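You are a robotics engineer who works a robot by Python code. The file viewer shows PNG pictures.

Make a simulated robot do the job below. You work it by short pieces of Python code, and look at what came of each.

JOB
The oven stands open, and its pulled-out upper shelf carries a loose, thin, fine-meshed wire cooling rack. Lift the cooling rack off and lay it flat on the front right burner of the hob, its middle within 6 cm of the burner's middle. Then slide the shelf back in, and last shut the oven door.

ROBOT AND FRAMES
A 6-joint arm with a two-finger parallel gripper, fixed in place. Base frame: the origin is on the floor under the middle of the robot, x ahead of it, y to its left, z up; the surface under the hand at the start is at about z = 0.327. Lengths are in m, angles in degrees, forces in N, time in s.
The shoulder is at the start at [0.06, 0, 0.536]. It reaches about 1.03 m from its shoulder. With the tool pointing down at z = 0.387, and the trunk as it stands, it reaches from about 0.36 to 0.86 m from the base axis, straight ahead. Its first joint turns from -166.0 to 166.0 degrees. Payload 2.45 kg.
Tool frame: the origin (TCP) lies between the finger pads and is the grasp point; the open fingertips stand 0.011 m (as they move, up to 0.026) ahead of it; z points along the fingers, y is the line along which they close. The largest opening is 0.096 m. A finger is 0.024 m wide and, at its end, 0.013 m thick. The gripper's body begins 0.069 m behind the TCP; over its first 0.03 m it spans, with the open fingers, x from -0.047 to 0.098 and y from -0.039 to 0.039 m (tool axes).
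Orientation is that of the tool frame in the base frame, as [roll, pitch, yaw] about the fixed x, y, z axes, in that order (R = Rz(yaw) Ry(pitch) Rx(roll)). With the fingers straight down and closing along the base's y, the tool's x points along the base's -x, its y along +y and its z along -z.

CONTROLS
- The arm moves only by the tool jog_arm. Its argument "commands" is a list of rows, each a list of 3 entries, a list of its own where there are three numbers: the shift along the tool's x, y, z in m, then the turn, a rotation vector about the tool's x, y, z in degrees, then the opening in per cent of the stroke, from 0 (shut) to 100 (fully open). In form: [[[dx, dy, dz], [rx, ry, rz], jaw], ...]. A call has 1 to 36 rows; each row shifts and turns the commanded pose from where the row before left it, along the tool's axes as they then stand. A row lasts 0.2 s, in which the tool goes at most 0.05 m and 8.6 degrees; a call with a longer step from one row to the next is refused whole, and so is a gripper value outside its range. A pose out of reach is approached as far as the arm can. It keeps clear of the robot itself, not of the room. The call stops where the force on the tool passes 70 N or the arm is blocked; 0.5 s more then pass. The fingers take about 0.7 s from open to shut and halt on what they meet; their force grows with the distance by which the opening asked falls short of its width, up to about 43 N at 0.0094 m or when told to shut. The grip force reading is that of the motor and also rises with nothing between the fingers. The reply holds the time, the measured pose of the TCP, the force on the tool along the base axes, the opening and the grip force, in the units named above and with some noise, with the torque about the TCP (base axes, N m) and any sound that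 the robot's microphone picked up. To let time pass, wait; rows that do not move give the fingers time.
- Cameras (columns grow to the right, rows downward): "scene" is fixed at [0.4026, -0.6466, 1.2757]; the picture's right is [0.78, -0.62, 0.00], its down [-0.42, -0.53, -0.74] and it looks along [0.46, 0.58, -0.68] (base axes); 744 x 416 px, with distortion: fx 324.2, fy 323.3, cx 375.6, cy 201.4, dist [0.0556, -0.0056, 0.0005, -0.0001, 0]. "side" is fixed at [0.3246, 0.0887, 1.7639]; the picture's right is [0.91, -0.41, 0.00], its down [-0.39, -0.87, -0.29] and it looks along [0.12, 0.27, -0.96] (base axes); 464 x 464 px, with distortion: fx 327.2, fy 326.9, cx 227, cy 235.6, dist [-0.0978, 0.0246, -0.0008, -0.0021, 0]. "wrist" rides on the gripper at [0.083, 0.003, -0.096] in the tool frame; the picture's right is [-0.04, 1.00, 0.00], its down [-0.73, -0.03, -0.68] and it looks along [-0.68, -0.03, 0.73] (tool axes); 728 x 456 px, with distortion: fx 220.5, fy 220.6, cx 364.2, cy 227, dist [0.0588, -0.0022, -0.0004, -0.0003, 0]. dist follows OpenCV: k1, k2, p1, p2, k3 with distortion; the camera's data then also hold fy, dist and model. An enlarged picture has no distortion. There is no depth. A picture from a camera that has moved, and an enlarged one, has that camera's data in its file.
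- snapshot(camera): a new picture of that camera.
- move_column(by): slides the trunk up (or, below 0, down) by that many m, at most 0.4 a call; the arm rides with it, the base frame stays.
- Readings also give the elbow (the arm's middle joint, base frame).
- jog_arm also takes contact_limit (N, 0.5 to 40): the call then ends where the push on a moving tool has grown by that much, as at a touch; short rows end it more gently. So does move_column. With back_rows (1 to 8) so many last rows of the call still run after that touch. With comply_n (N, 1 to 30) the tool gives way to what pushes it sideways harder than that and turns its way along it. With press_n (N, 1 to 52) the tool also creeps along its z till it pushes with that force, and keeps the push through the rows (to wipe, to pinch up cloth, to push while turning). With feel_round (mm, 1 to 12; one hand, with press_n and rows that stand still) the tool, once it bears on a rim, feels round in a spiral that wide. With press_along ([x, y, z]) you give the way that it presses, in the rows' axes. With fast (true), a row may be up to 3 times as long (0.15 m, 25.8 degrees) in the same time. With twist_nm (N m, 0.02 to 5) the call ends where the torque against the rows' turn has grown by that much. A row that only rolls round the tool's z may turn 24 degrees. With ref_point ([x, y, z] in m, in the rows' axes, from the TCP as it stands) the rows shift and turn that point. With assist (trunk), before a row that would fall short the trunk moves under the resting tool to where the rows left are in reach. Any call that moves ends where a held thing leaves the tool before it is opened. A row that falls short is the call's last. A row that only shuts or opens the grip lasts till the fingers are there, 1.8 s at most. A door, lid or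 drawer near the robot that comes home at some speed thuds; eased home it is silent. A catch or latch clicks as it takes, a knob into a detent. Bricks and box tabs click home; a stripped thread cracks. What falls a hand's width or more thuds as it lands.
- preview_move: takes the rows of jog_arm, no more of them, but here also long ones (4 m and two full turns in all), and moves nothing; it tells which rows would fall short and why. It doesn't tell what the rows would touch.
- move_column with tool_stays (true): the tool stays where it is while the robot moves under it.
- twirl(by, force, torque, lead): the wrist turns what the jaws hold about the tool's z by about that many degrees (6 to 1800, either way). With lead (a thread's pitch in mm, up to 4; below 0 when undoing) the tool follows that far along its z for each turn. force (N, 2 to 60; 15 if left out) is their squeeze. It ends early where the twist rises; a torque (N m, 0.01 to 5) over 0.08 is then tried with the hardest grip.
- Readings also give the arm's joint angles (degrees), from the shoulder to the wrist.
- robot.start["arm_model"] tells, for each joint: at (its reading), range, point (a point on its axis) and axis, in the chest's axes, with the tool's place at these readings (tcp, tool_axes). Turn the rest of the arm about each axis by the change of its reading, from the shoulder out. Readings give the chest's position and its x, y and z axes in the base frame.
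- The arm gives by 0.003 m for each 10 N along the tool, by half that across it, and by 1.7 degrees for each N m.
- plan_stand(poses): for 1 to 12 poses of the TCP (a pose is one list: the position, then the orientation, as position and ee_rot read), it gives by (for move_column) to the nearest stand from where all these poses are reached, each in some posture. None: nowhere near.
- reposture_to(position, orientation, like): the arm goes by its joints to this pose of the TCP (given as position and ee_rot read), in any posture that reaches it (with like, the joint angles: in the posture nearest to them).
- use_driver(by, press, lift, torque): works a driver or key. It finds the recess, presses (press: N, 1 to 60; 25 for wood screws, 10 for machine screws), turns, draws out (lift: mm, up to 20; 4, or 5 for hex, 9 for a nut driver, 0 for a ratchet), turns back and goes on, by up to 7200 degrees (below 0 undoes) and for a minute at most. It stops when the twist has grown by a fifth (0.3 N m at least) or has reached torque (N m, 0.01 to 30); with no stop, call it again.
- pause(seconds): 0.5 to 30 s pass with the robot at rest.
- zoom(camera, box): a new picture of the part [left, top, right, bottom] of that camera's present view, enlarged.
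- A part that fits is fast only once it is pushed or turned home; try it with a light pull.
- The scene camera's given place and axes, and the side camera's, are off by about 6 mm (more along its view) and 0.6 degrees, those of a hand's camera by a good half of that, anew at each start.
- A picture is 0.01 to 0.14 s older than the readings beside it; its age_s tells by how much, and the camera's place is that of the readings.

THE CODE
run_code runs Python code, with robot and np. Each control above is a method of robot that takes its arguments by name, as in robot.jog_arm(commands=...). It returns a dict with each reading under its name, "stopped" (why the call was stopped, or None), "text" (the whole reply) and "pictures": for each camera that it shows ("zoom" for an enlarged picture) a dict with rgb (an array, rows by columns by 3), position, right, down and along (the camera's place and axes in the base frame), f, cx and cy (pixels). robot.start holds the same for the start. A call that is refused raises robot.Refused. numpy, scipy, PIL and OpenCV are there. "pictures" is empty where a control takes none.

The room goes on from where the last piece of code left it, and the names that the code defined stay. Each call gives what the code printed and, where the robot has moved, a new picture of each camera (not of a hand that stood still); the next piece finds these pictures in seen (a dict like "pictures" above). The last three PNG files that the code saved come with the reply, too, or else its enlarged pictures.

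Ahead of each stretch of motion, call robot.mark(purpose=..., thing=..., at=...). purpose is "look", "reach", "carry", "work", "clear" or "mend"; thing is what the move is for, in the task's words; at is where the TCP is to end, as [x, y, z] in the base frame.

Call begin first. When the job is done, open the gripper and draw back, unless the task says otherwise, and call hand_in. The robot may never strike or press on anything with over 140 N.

Request:
begin()

```text
The code runs in /workdir/runs/start0.
time_s: 0.0
position: [0.3668, -0.0124, 0.8482]
ee_rot: [-180.0, 0.0, -180.0]
wrist_force: [-1.0, 0.1, -0.1]
wrist_torque: [-0.03, 0.0, 0.01]
gripper_width: 0.096
gripper_force: 0.1
joint angles: [2.0, -13.8, 0.0, 91.6, 0.0, 102.2, -2.0]
elbow: [0.0016, 0.003, 0.9496]
trunk travel left (down, up): [-0.071, 0.079]
chest position: [-0.0009, 0.0009, 0.5359]
chest axes: [[1.0, 0.0, 0.0], [0.0, 1.0, -0.0001], [0.0, 0.0001, 1.0]]
at 0 s; pictures: scene, wrist, side
```

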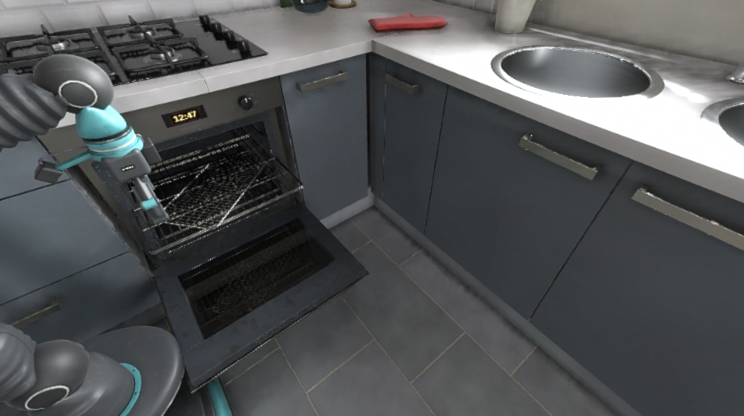

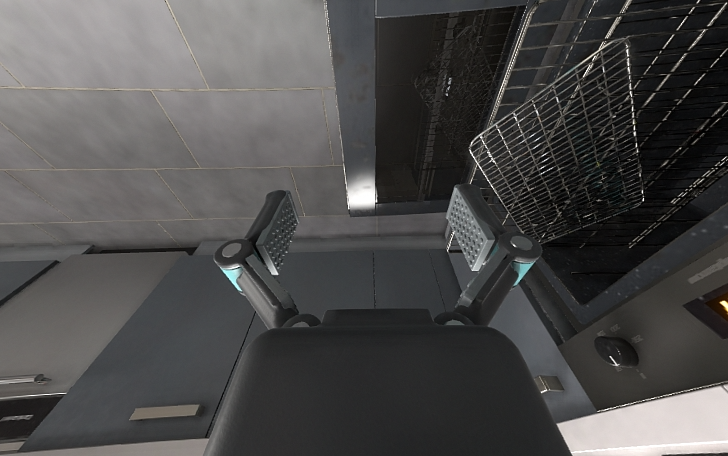

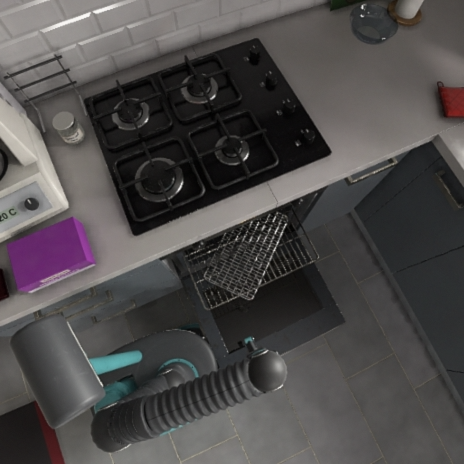

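```python
from PIL import Image
import pprint
s=robot.start
print(s.keys())
pprint.pprint(s['arm_model'])
for k,v in s['pictures'].items():
    print(k,{a:(b if a!='rgb' else b.shape) for a,b in v.items()})
def Z(cam,box,name):
    r=robot.zoom(camera=cam,box=box); p=r['pictures']['zoom']
    Image.fromarray(p['rgb']).save(name+'.png'); print(name,{a:(b if a!='rgb' else b.shape) for a,b in p.items()}); return p
z1=Z('side',[170,190,350,370],'z1')
z2=Z('scene',[110,110,380,300],'z2')
z3=Z('wrist',[420,20,680,280],'z3')
```

```text
dict_keys(['stopped', 'text', 'time_s', 'position', 'ee_rot', 'wrist_force', 'wrist_torque', 'gripper_width', 'gripper_force', 'joint angles', 'elbow', 'trunk travel left (down, up)', 'chest position', 'chest axes', 'pictures', 'arm_model'])
{'at': [2.02, -13.77, 0.0, 91.58, 0.0, 102.17, -2.05],
 'axis': [[0.0, 0.0001, -1.0],
          [0.0353, 0.9994, 0.0001],
          [0.0, 0.0, 0.0],
          [0.0353, 0.9994, 0.0001],
          [0.9769, -0.0345, 0.2111],
          [0.0353, 0.9994, 0.0],
          [0.0003, 0.0, -1.0]],
 'point': [[0.06, 0.0, -0.1749],
           [0.06, 0.0, 0.0001],
           [0.0303, 0.001, 0.1213],
           [-0.0001, 0.002, 0.4137],
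           [0.1115, -0.0019, 0.4787],
           [0.3666, -0.0109, 0.5338],
           [0.3666, -0.0109, 0.4638]],
 'range': [[-164.0, 164.0],
           [-84.0, 118.0],
           [0.0, 0.0],
           [2.0, 147.0],
           [-164.0, 164.0],
           [-115.0, 115.0],
           [-172.0, 172.0]],
 'slides': [False, False, False, False, False, False, False],
 'tcp': [0.3667, -0.0109, 0.3122],
 'tool_axes': [[-1.0, -0.0004, -0.0003],
               [-0.0004, 1.0, 0.0],
               [0.0003, 0.0, -1.0]]}
scene {'position': array([ 0.4026, -0.6466,  1.2757]), 'right': array([ 0.7845, -0.6201,  0.    ]), 'down': array([-0.4203, -0.5317, -0.7352]), 'along': array([ 0.4559,  0.5768, -0.6778]), 'f': 324.2, 'cx': 375.6, 'cy': 201.4, 'fy': 323.3, 'dist': array([ 0.0556, -0.0056,  0.0005, -0.0001,  0.    ]), 'model': 'radial', 'age_s': 0.022, 'rgb': (416, 744, 3)}
wrist {'position': array([ 0.2834, -0.007 ,  0.9438]), 'right': array([ 3.970e-02,  9.992e-01, -8.000e-04]), 'down': array([ 0.7332, -0.0285,  0.6794]), 'along': array([ 0.6788, -0.0275, -0.7338]), 'f': 220.5, 'cx': 364.2, 'cy': 227.0, 'fy': 220.6, 'dist': array([ 0.0588, -0.0022, -0.0004, -0.0003,  0.    ]), 'model': 'radial', 'age_s': 0.043, 'rgb': (456, 728, 3)}
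side {'position': array([0.3246, 0.0887, 1.7639]), 'right': array([ 0.9121, -0.4099,  0.    ]), 'down': array([-0.3918, -0.872 , -0.2934]), 'along': array([ 0.1203,  0.2676, -0.956 ]), 'f': 327.2, 'cx': 227.0, 'cy': 235.6, 'fy': 326.9, 'dist': array([-0.0978,  0.0246, -0.0008, -0.0021,  0.    ]), 'model': 'radial', 'age_s': 0.021, 'rgb': (464, 464, 3)}
z1 {'position': array([0.3246, 0.0887, 1.7639]), 'right': array([ 0.9121, -0.4099,  0.    ]), 'down': array([-0.3918, -0.872 , -0.2934]), 'along': array([ 0.1203,  0.2676, -0.956 ]), 'f': 818.7, 'cx': 145.2, 'cy': 115.9, 'age_s': 0.021, 'rgb': (464, 464, 3)}
z2 {'position': array([ 0.4026, -0.6466,  1.2757]), 'right': array([ 0.7845, -0.6201,  0.    ]), 'down': array([-0.4203, -0.5317, -0.7352]), 'along': array([ 0.4559,  0.5768, -0.6778]), 'f': 712.8, 'cx': 649.7, 'cy': 200.7, 'age_s': 0.022, 'rgb': (417, 744, 3)}
z3 {'position': array([ 0.2834, -0.007 ,  0.9438]), 'right': array([ 3.970e-02,  9.992e-01, -8.000e-04]), 'down': array([ 0.7332, -0.0285,  0.6794]), 'along': array([ 0.6788, -0.0275, -0.7338]), 'f': 400.3, 'cx': 91.8, 'cy': 357.8, 'age_s': 0.043, 'rgb': (453, 728, 3)}
at 0 s; pictures: z1.png, z2.png, z3.png
```

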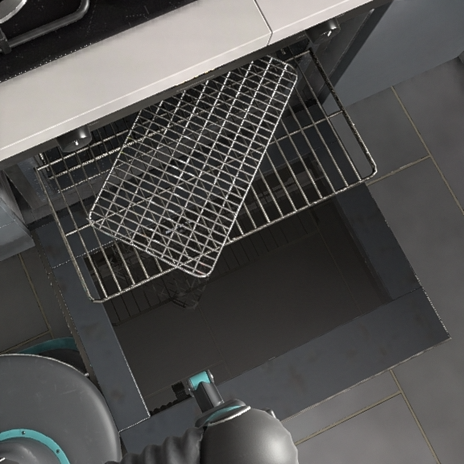

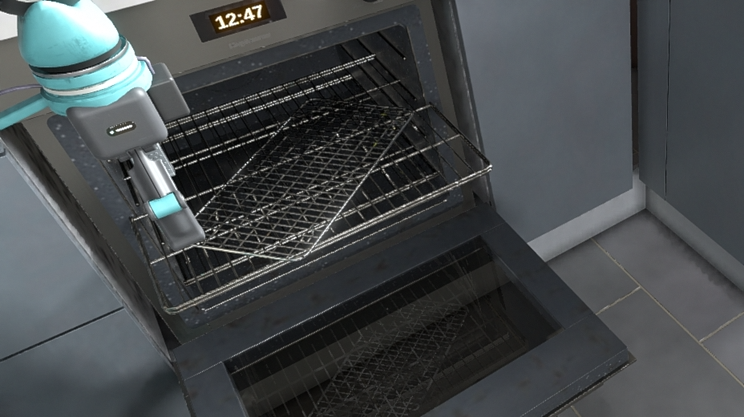

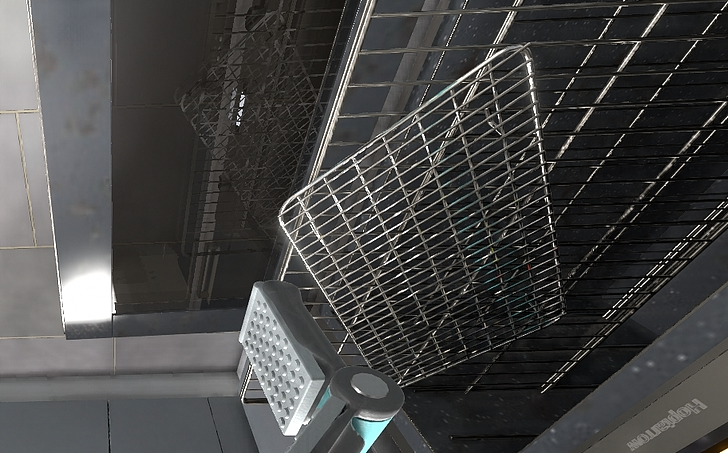

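```python
import cv2
def ray(p,u,v):
    fy=p.get('fy',p['f'])
    if 'dist' in p:
        K=np.array([[p['f'],0,p['cx']],[0,fy,p['cy']],[0,0,1.]])
        x,y=cv2.undistortPoints(np.array([[[u,v]]],float),K,np.array(p['dist'],float))[0,0]
    else:
        x,y=(u-p['cx'])/p['f'],(v-p['cy'])/fy
    d=x*np.array(p['right'])+y*np.array(p['down'])+np.array(p['along'])
    return np.array(p['position'],float),d/np.linalg.norm(d)
def proj(p,X):
    d=np.array(X,float)-p['position']
    z=d@p['along'];x=d@p['right']/z;y=d@p['down']/z
    if 'dist' in p:
        k1,k2,p1,p2,k3=p['dist'];r=x*x+y*y;c=1+k1*r+k2*r*r+k3*r**3
        x,y=x*c+2*p1*x*y+p2*(r+2*x*x),y*c+p1*(r+2*y*y)+2*p2*x*y
    return np.array([p['f']*x+p['cx'],p.get('fy',p['f'])*y+p['cy']]).T
def tri(*obs):
    A=np.zeros((3,3));b=np.zeros(3)
    for p,u,v in obs:
        o,d=ray(p,u,v);M=np.eye(3)-np.outer(d,d);A+=M;b+=M@o
    X=np.linalg.solve(A,b)
    res=[]
    for p,u,v in obs:
        o,d=ray(p,u,v);res.append(round(float(np.linalg.norm(np.cross(X-o,d))),4))
    return X.round(4),res
def onz(p,u,v,z):
    o,d=ray(p,u,v);return (o+d*(z-o[2])/d[2]).round(4)
def ony(p,u,v,y):
    o,d=ray(p,u,v);return (o+d*(y-o[1])/d[1]).round(4)
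def Z(cam,box,name,sc=2):
    r=robot.zoom(camera=cam,box=box); p=dict(r['pictures']['zoom'])
    im=Image.fromarray(p['rgb']); im=im.resize((im.width*sc,im.height*sc),Image.LANCZOS); im.save(name+'.png')
    p['rgb']=np.array(im);p['f']*=sc;p['cx']=(p['cx']+.5)*sc-.5;p['cy']=(p['cy']+.5)*sc-.5
    return p
a1=Z('side',[195,205,295,305],'a1')
a2=Z('scene',[140,140,310,260],'a2')
a3=Z('wrist',[450,25,660,250],'a3')
```

```text
at 0 s; pictures: a1.png, a2.png, a3.png
```

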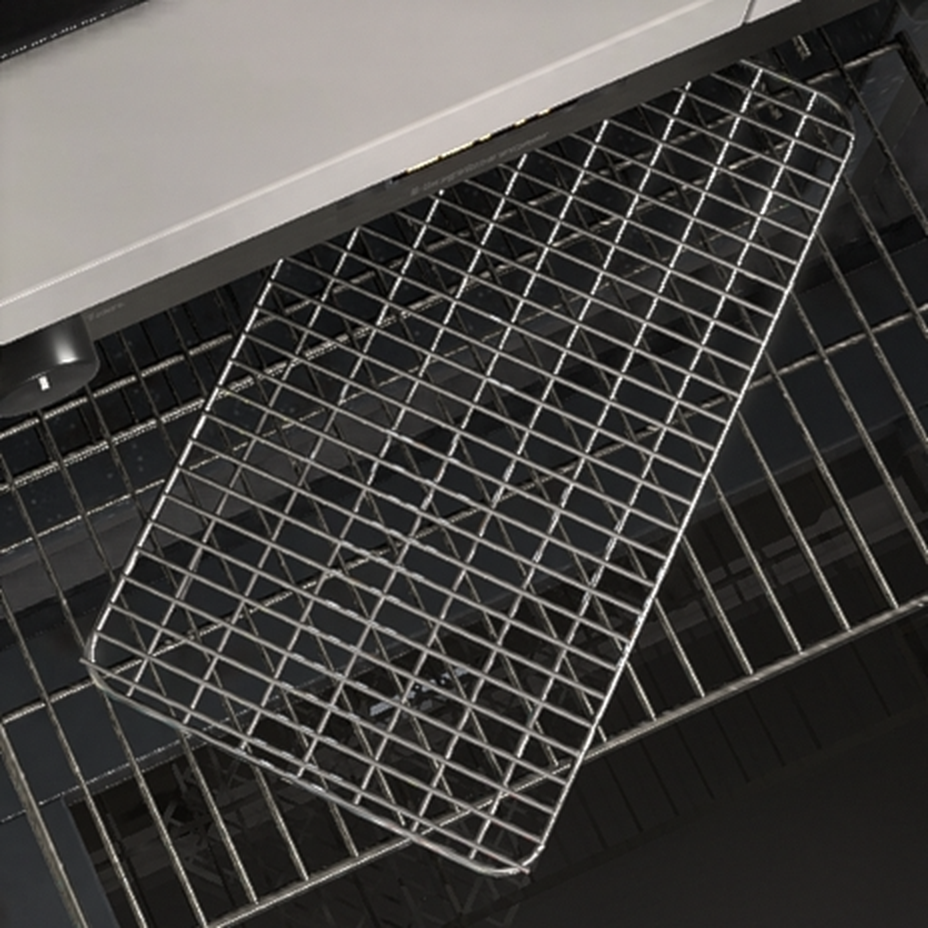

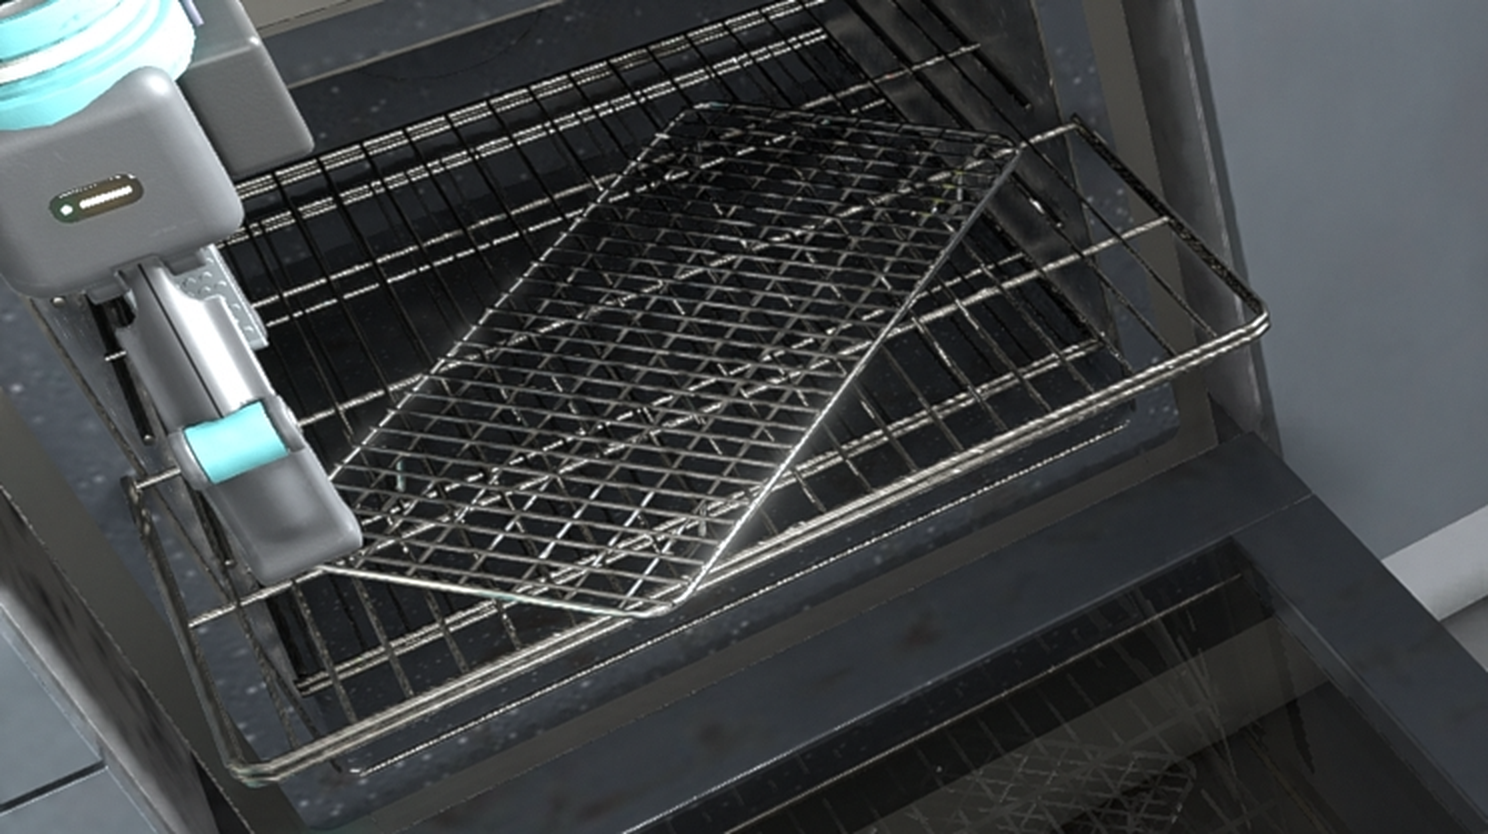

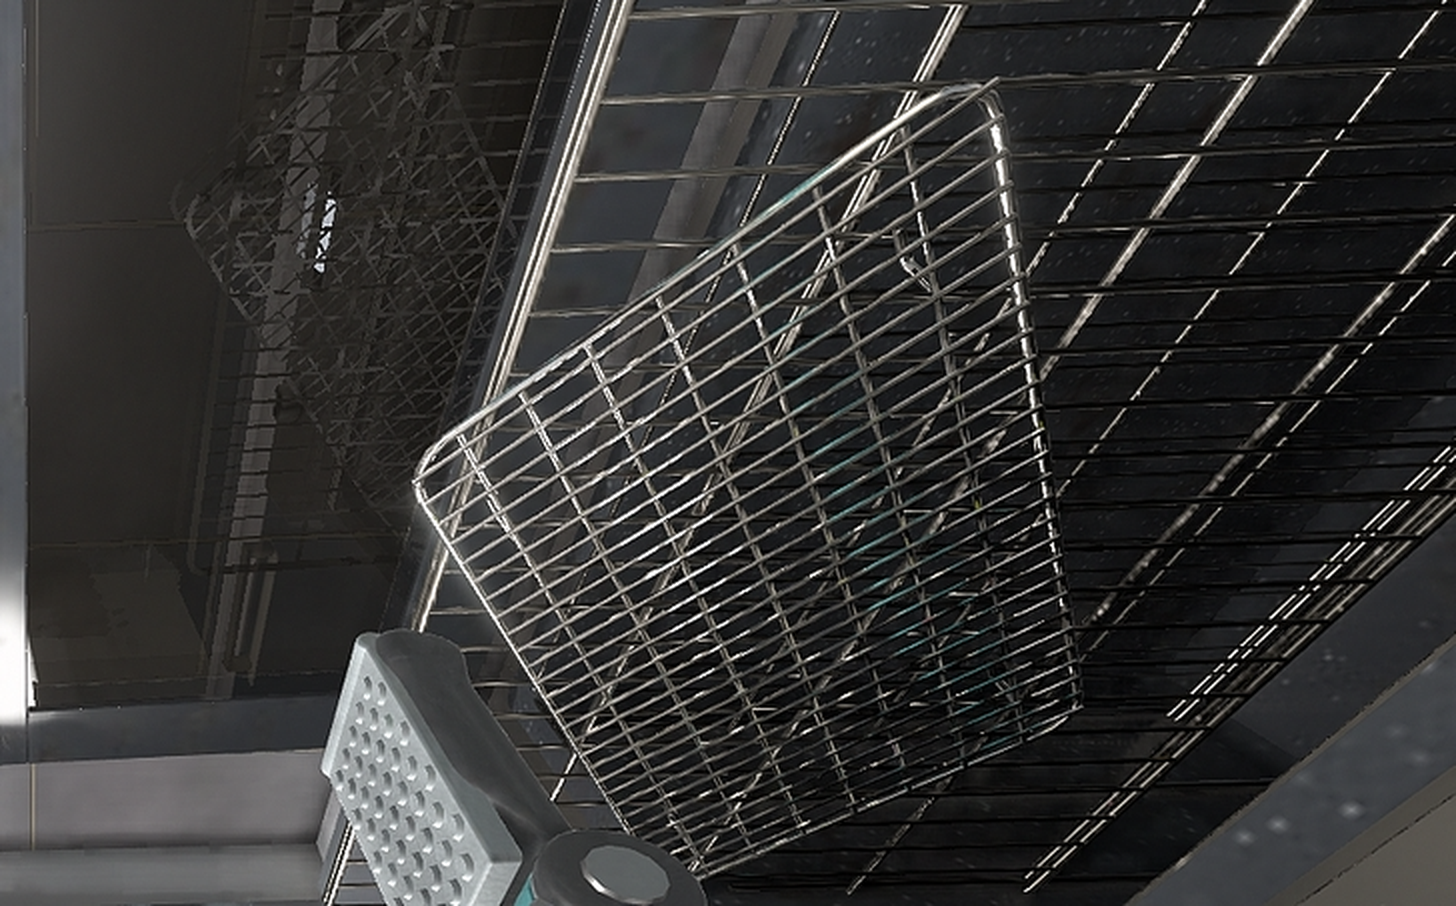

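```python
print('A',tri((a1,522,872),(a2,655,612),(a3,416,482)))
print('B',tri((a1,90,665),(a3,985,88)))
print('C',tri((a1,850,120),(a2,1020,146)))
print('D',tri((a2,700,103),(a3,1080,705)))
print('shelf FL',tri((z1,99,301),(a2,248,772)))
print('shelf FR',tri((z1,374,176),(a2,1266,318)))
P=s['pictures']
print('door FR',tri((z1,451,338),(z2,636,360)), tri((z1,451,338),(z2,636,360),(z3,64,336)))
print('door FL',onz(P['scene'],192,387,.327))
print('door hingeR',onz(z2,490,206,.327),onz(z2,172,352,.327))
h1=Z('side',[170,80,300,210],'h1')
h2=Z('scene',[70,0,290,120],'h2')
h3=Z('scene',[130,200,390,416],'h3')
```

```text
A (array([0.448 , 0.1652, 0.5674]), [0.0092, 0.0134, 0.0044])
B (array([0.3315, 0.3119, 0.5681]), [0.0029, 0.0029])
C (array([0.7139, 0.3959, 0.5579]), [0.0077, 0.0077])
D (array([0.582 , 0.5306, 0.5654]), [0.0008, 0.0008])
shelf FL (array([0.2884, 0.1983, 0.5466]), [0.0128, 0.0128])
shelf FR (array([0.7517, 0.2003, 0.543 ]), [0.0053, 0.0053])
door FR (array([ 0.8258, -0.0859,  0.2723]), [0.0092, 0.0092]) (array([ 0.8245, -0.0878,  0.2815]), [0.0077, 0.0115, 0.0043])
door FL [ 0.221  -0.1039  0.327 ]
door hingeR [0.7872 0.3417 0.327 ] [0.2216 0.354  0.327 ]
at 0 s; pictures: h1.png, h2.png, h3.png
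```

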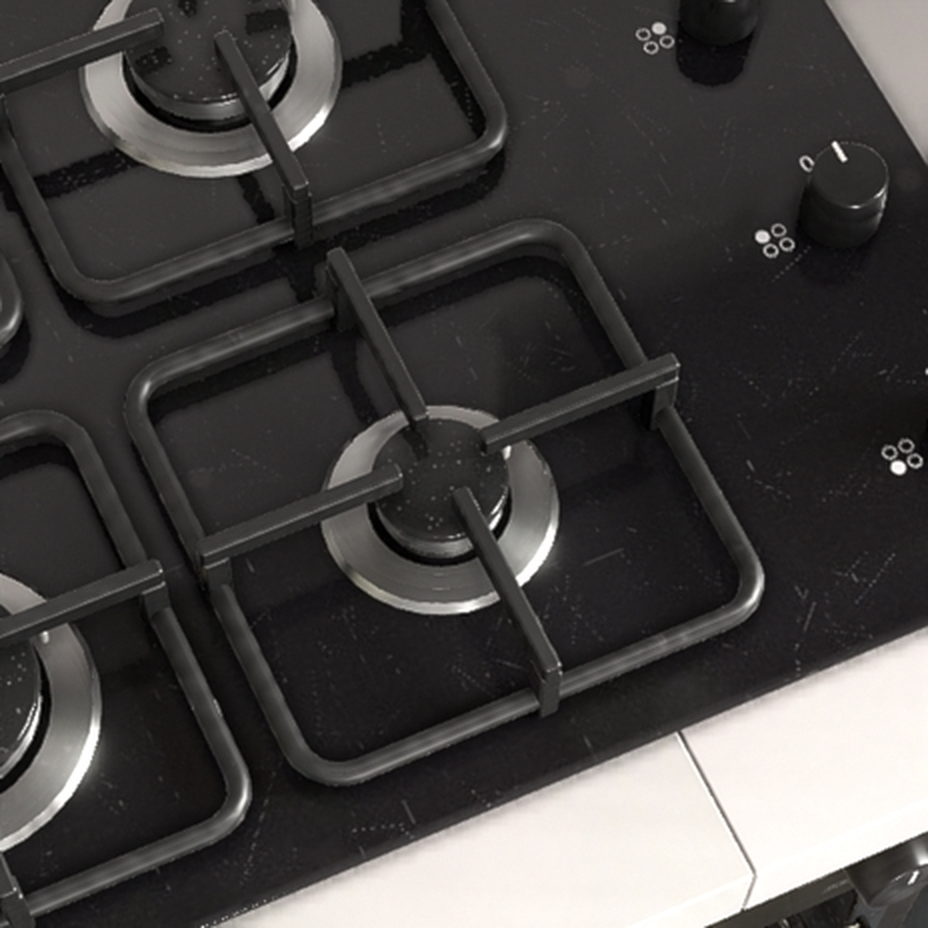

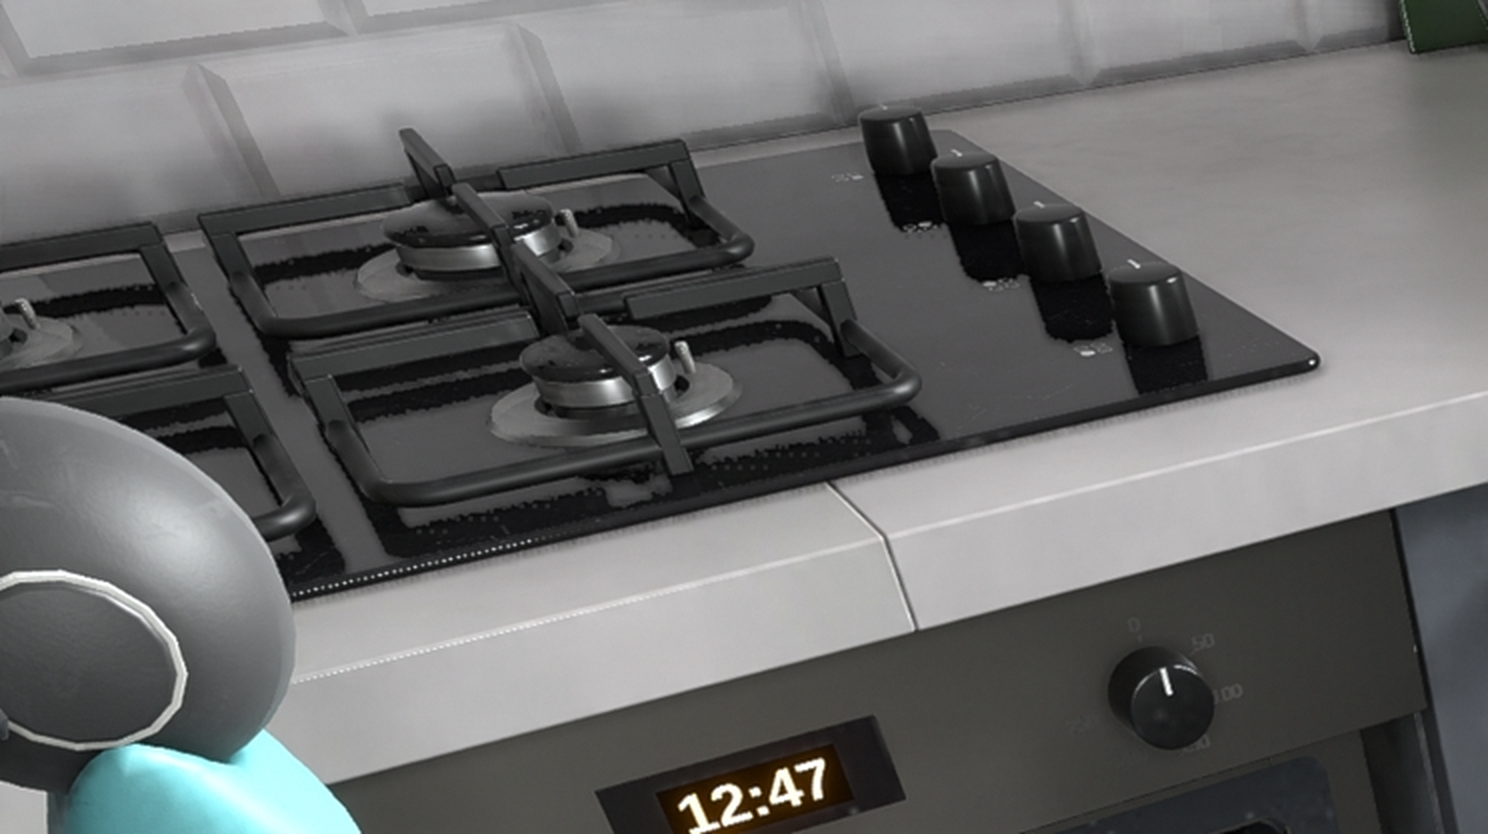

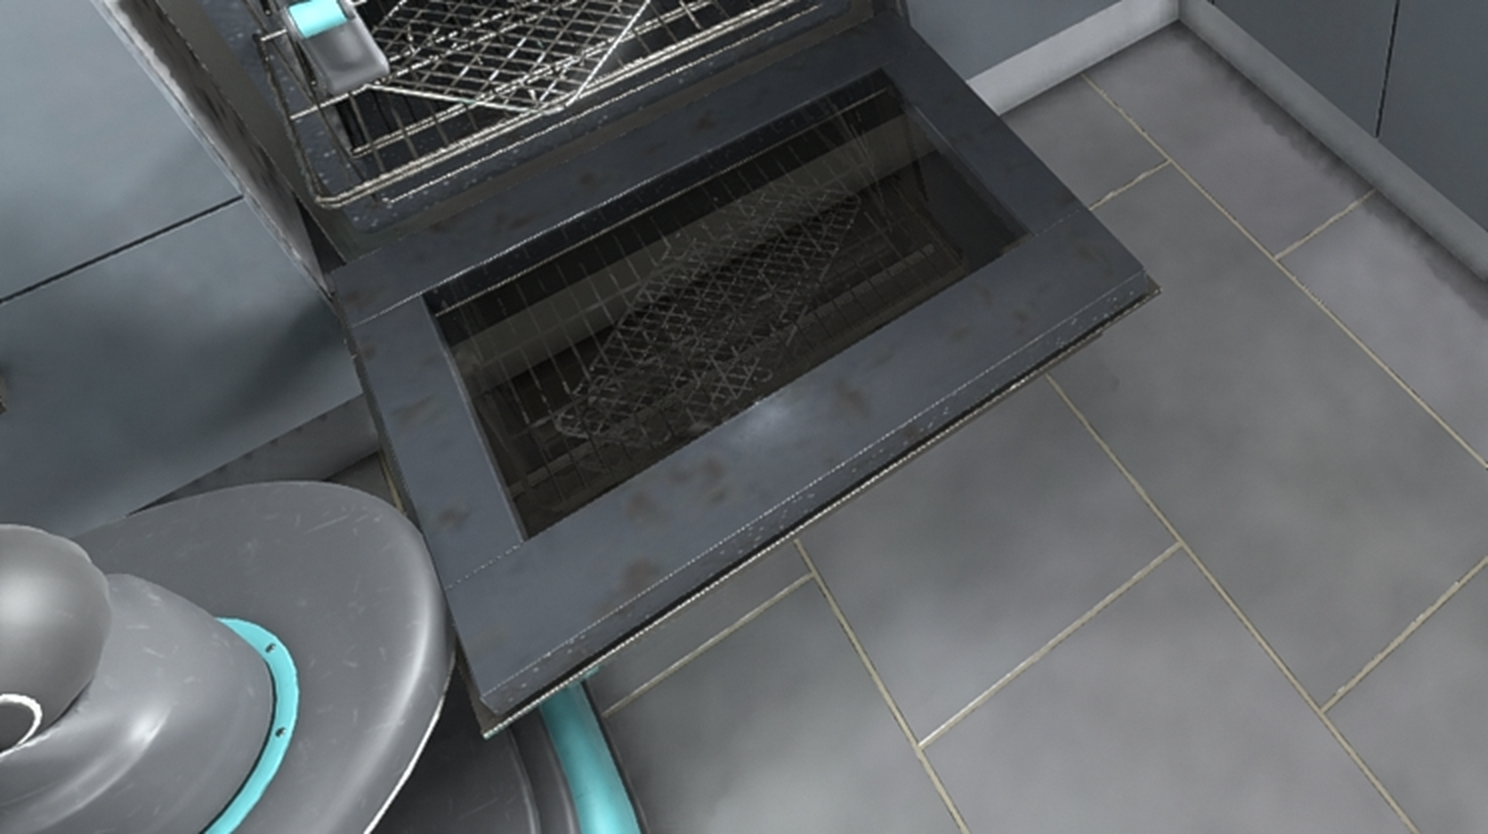

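```python
g1=Z('scene',[10,50,210,240],'g1')
g2=Z('side',[200,290,330,420],'g2')
g3=Z('side',[280,200,464,400],'g3')
print(proj(g1,s['position']),proj(g1,P['wrist']['position']),proj(g2,s['position']),proj(g2,[0.3666,-0.011,1.0697]),proj(g1,[0.3666,-0.011,1.0697]))
```

```text
[727.47729447 645.87497052] [366.07376767 540.19346537] [400.85606149 509.91468563] [466.0818006  572.12468397] [432.94201309 156.48739224]
at 0 s; pictures: g1.png, g2.png, g3.png
```

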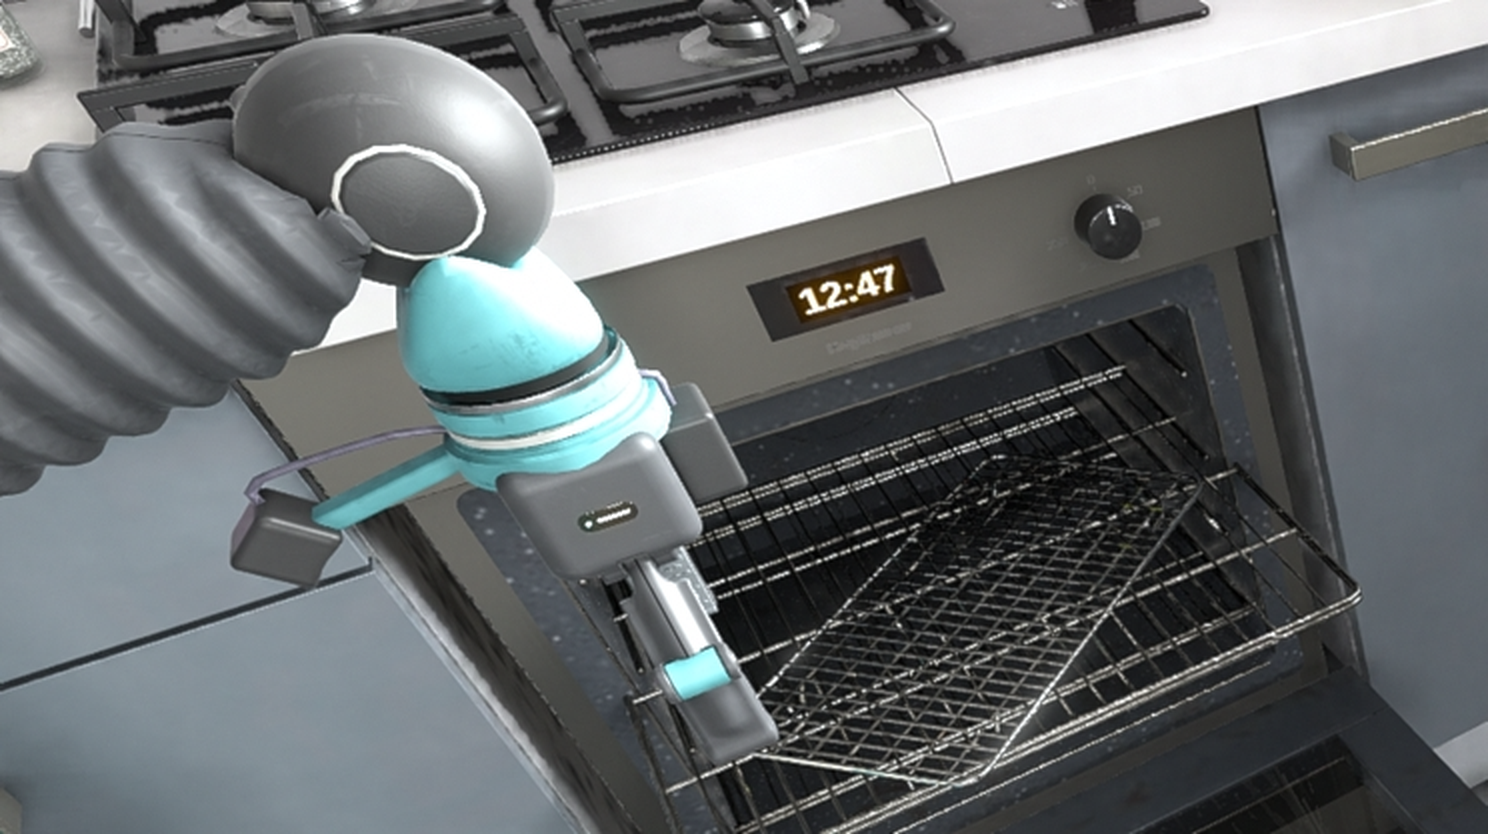

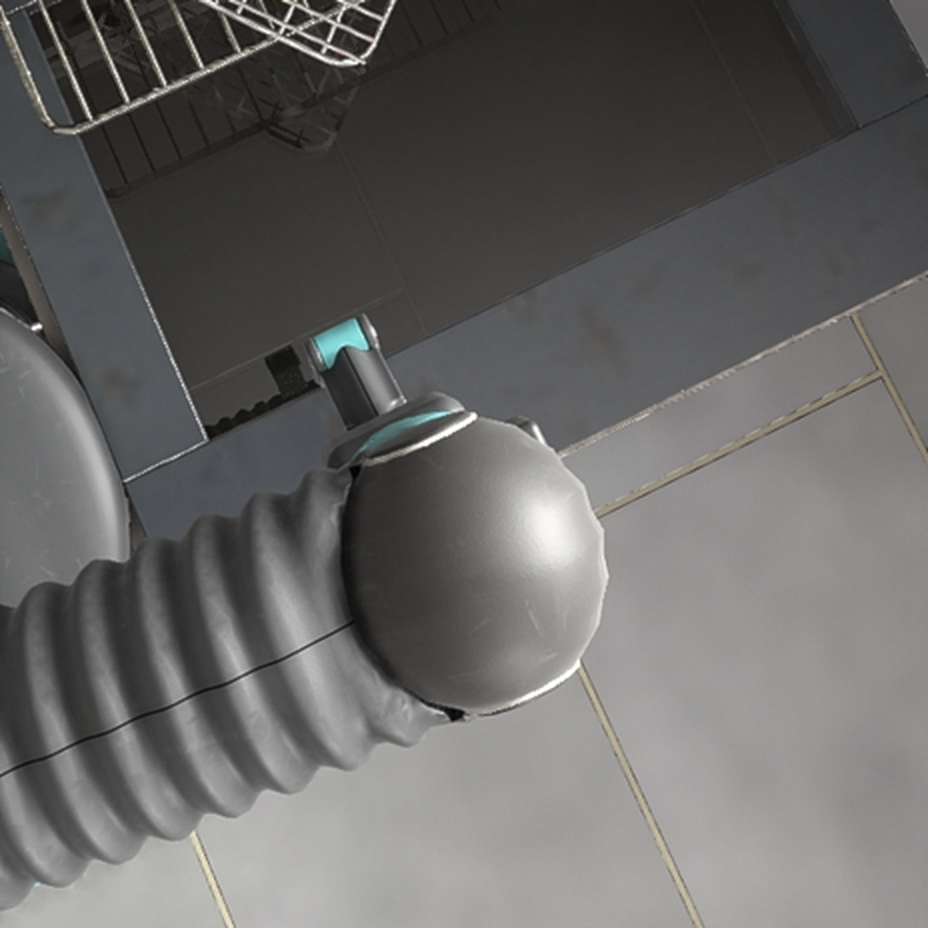

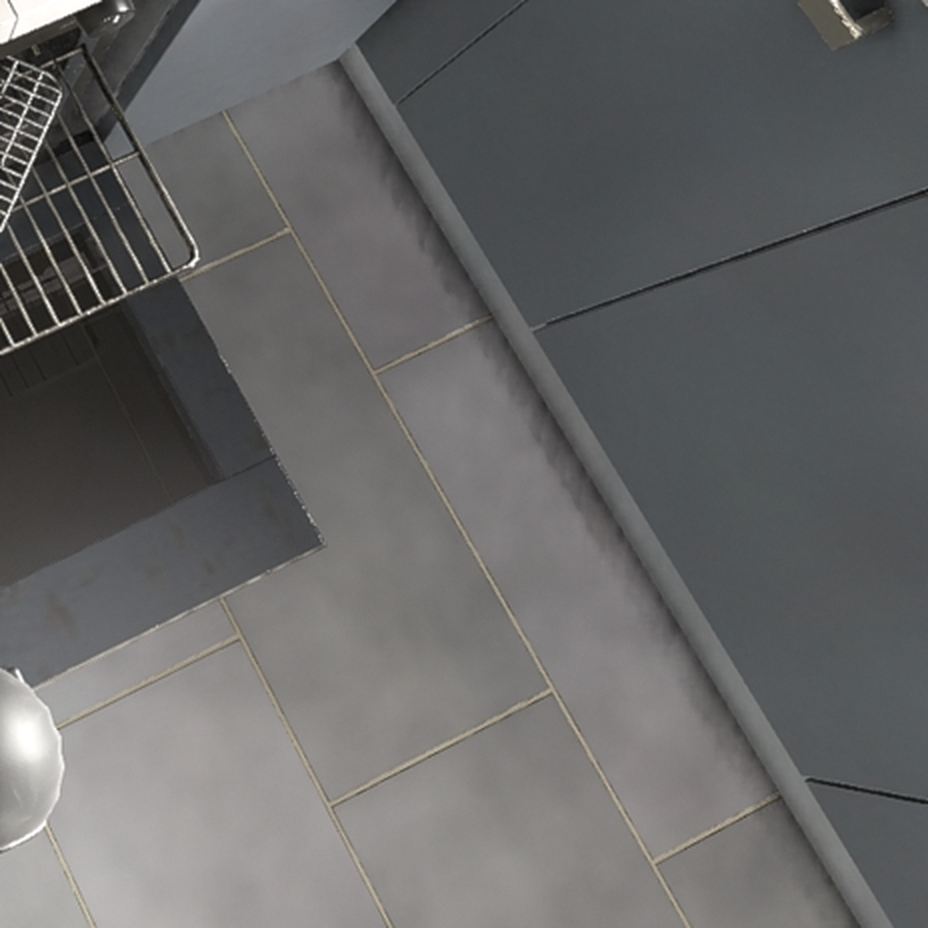

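```python
w1=Z('wrist',[130,70,380,235],'w1')
w2=Z('wrist',[330,150,490,270],'w2')
w3=Z('wrist',[540,230,728,456],'w3')
for n,q in dict(t1=(289,231),t2=(376,373),t3=(552,690),t4=(331,804),t5=(241,638),t6=(654,863)).items():
    X=onz(g3,*q,0);print(n,X,proj(w1,X).round(),proj(h3,X).round())
```

```text
t1 [1.0837 0.239  0.    ] [1591.  800.] [1175.  143.]
t2 [1.091  0.0352 0.    ] [1384.  811.] [1281.  239.]
t3 [ 1.0862 -0.3703  0.    ] [979. 820.] [1535.  488.]
t4 [ 0.7871 -0.3705  0.    ] [900. 550.] [1325.  676.]
t5 [ 0.7821 -0.1703  0.    ] [1137.  536.] [1188.  517.]
t6 [ 1.09   -0.5739  0.    ] [779. 829.] [1703.  645.]
at 0 s; pictures: w1.png, w2.png, w3.png
```

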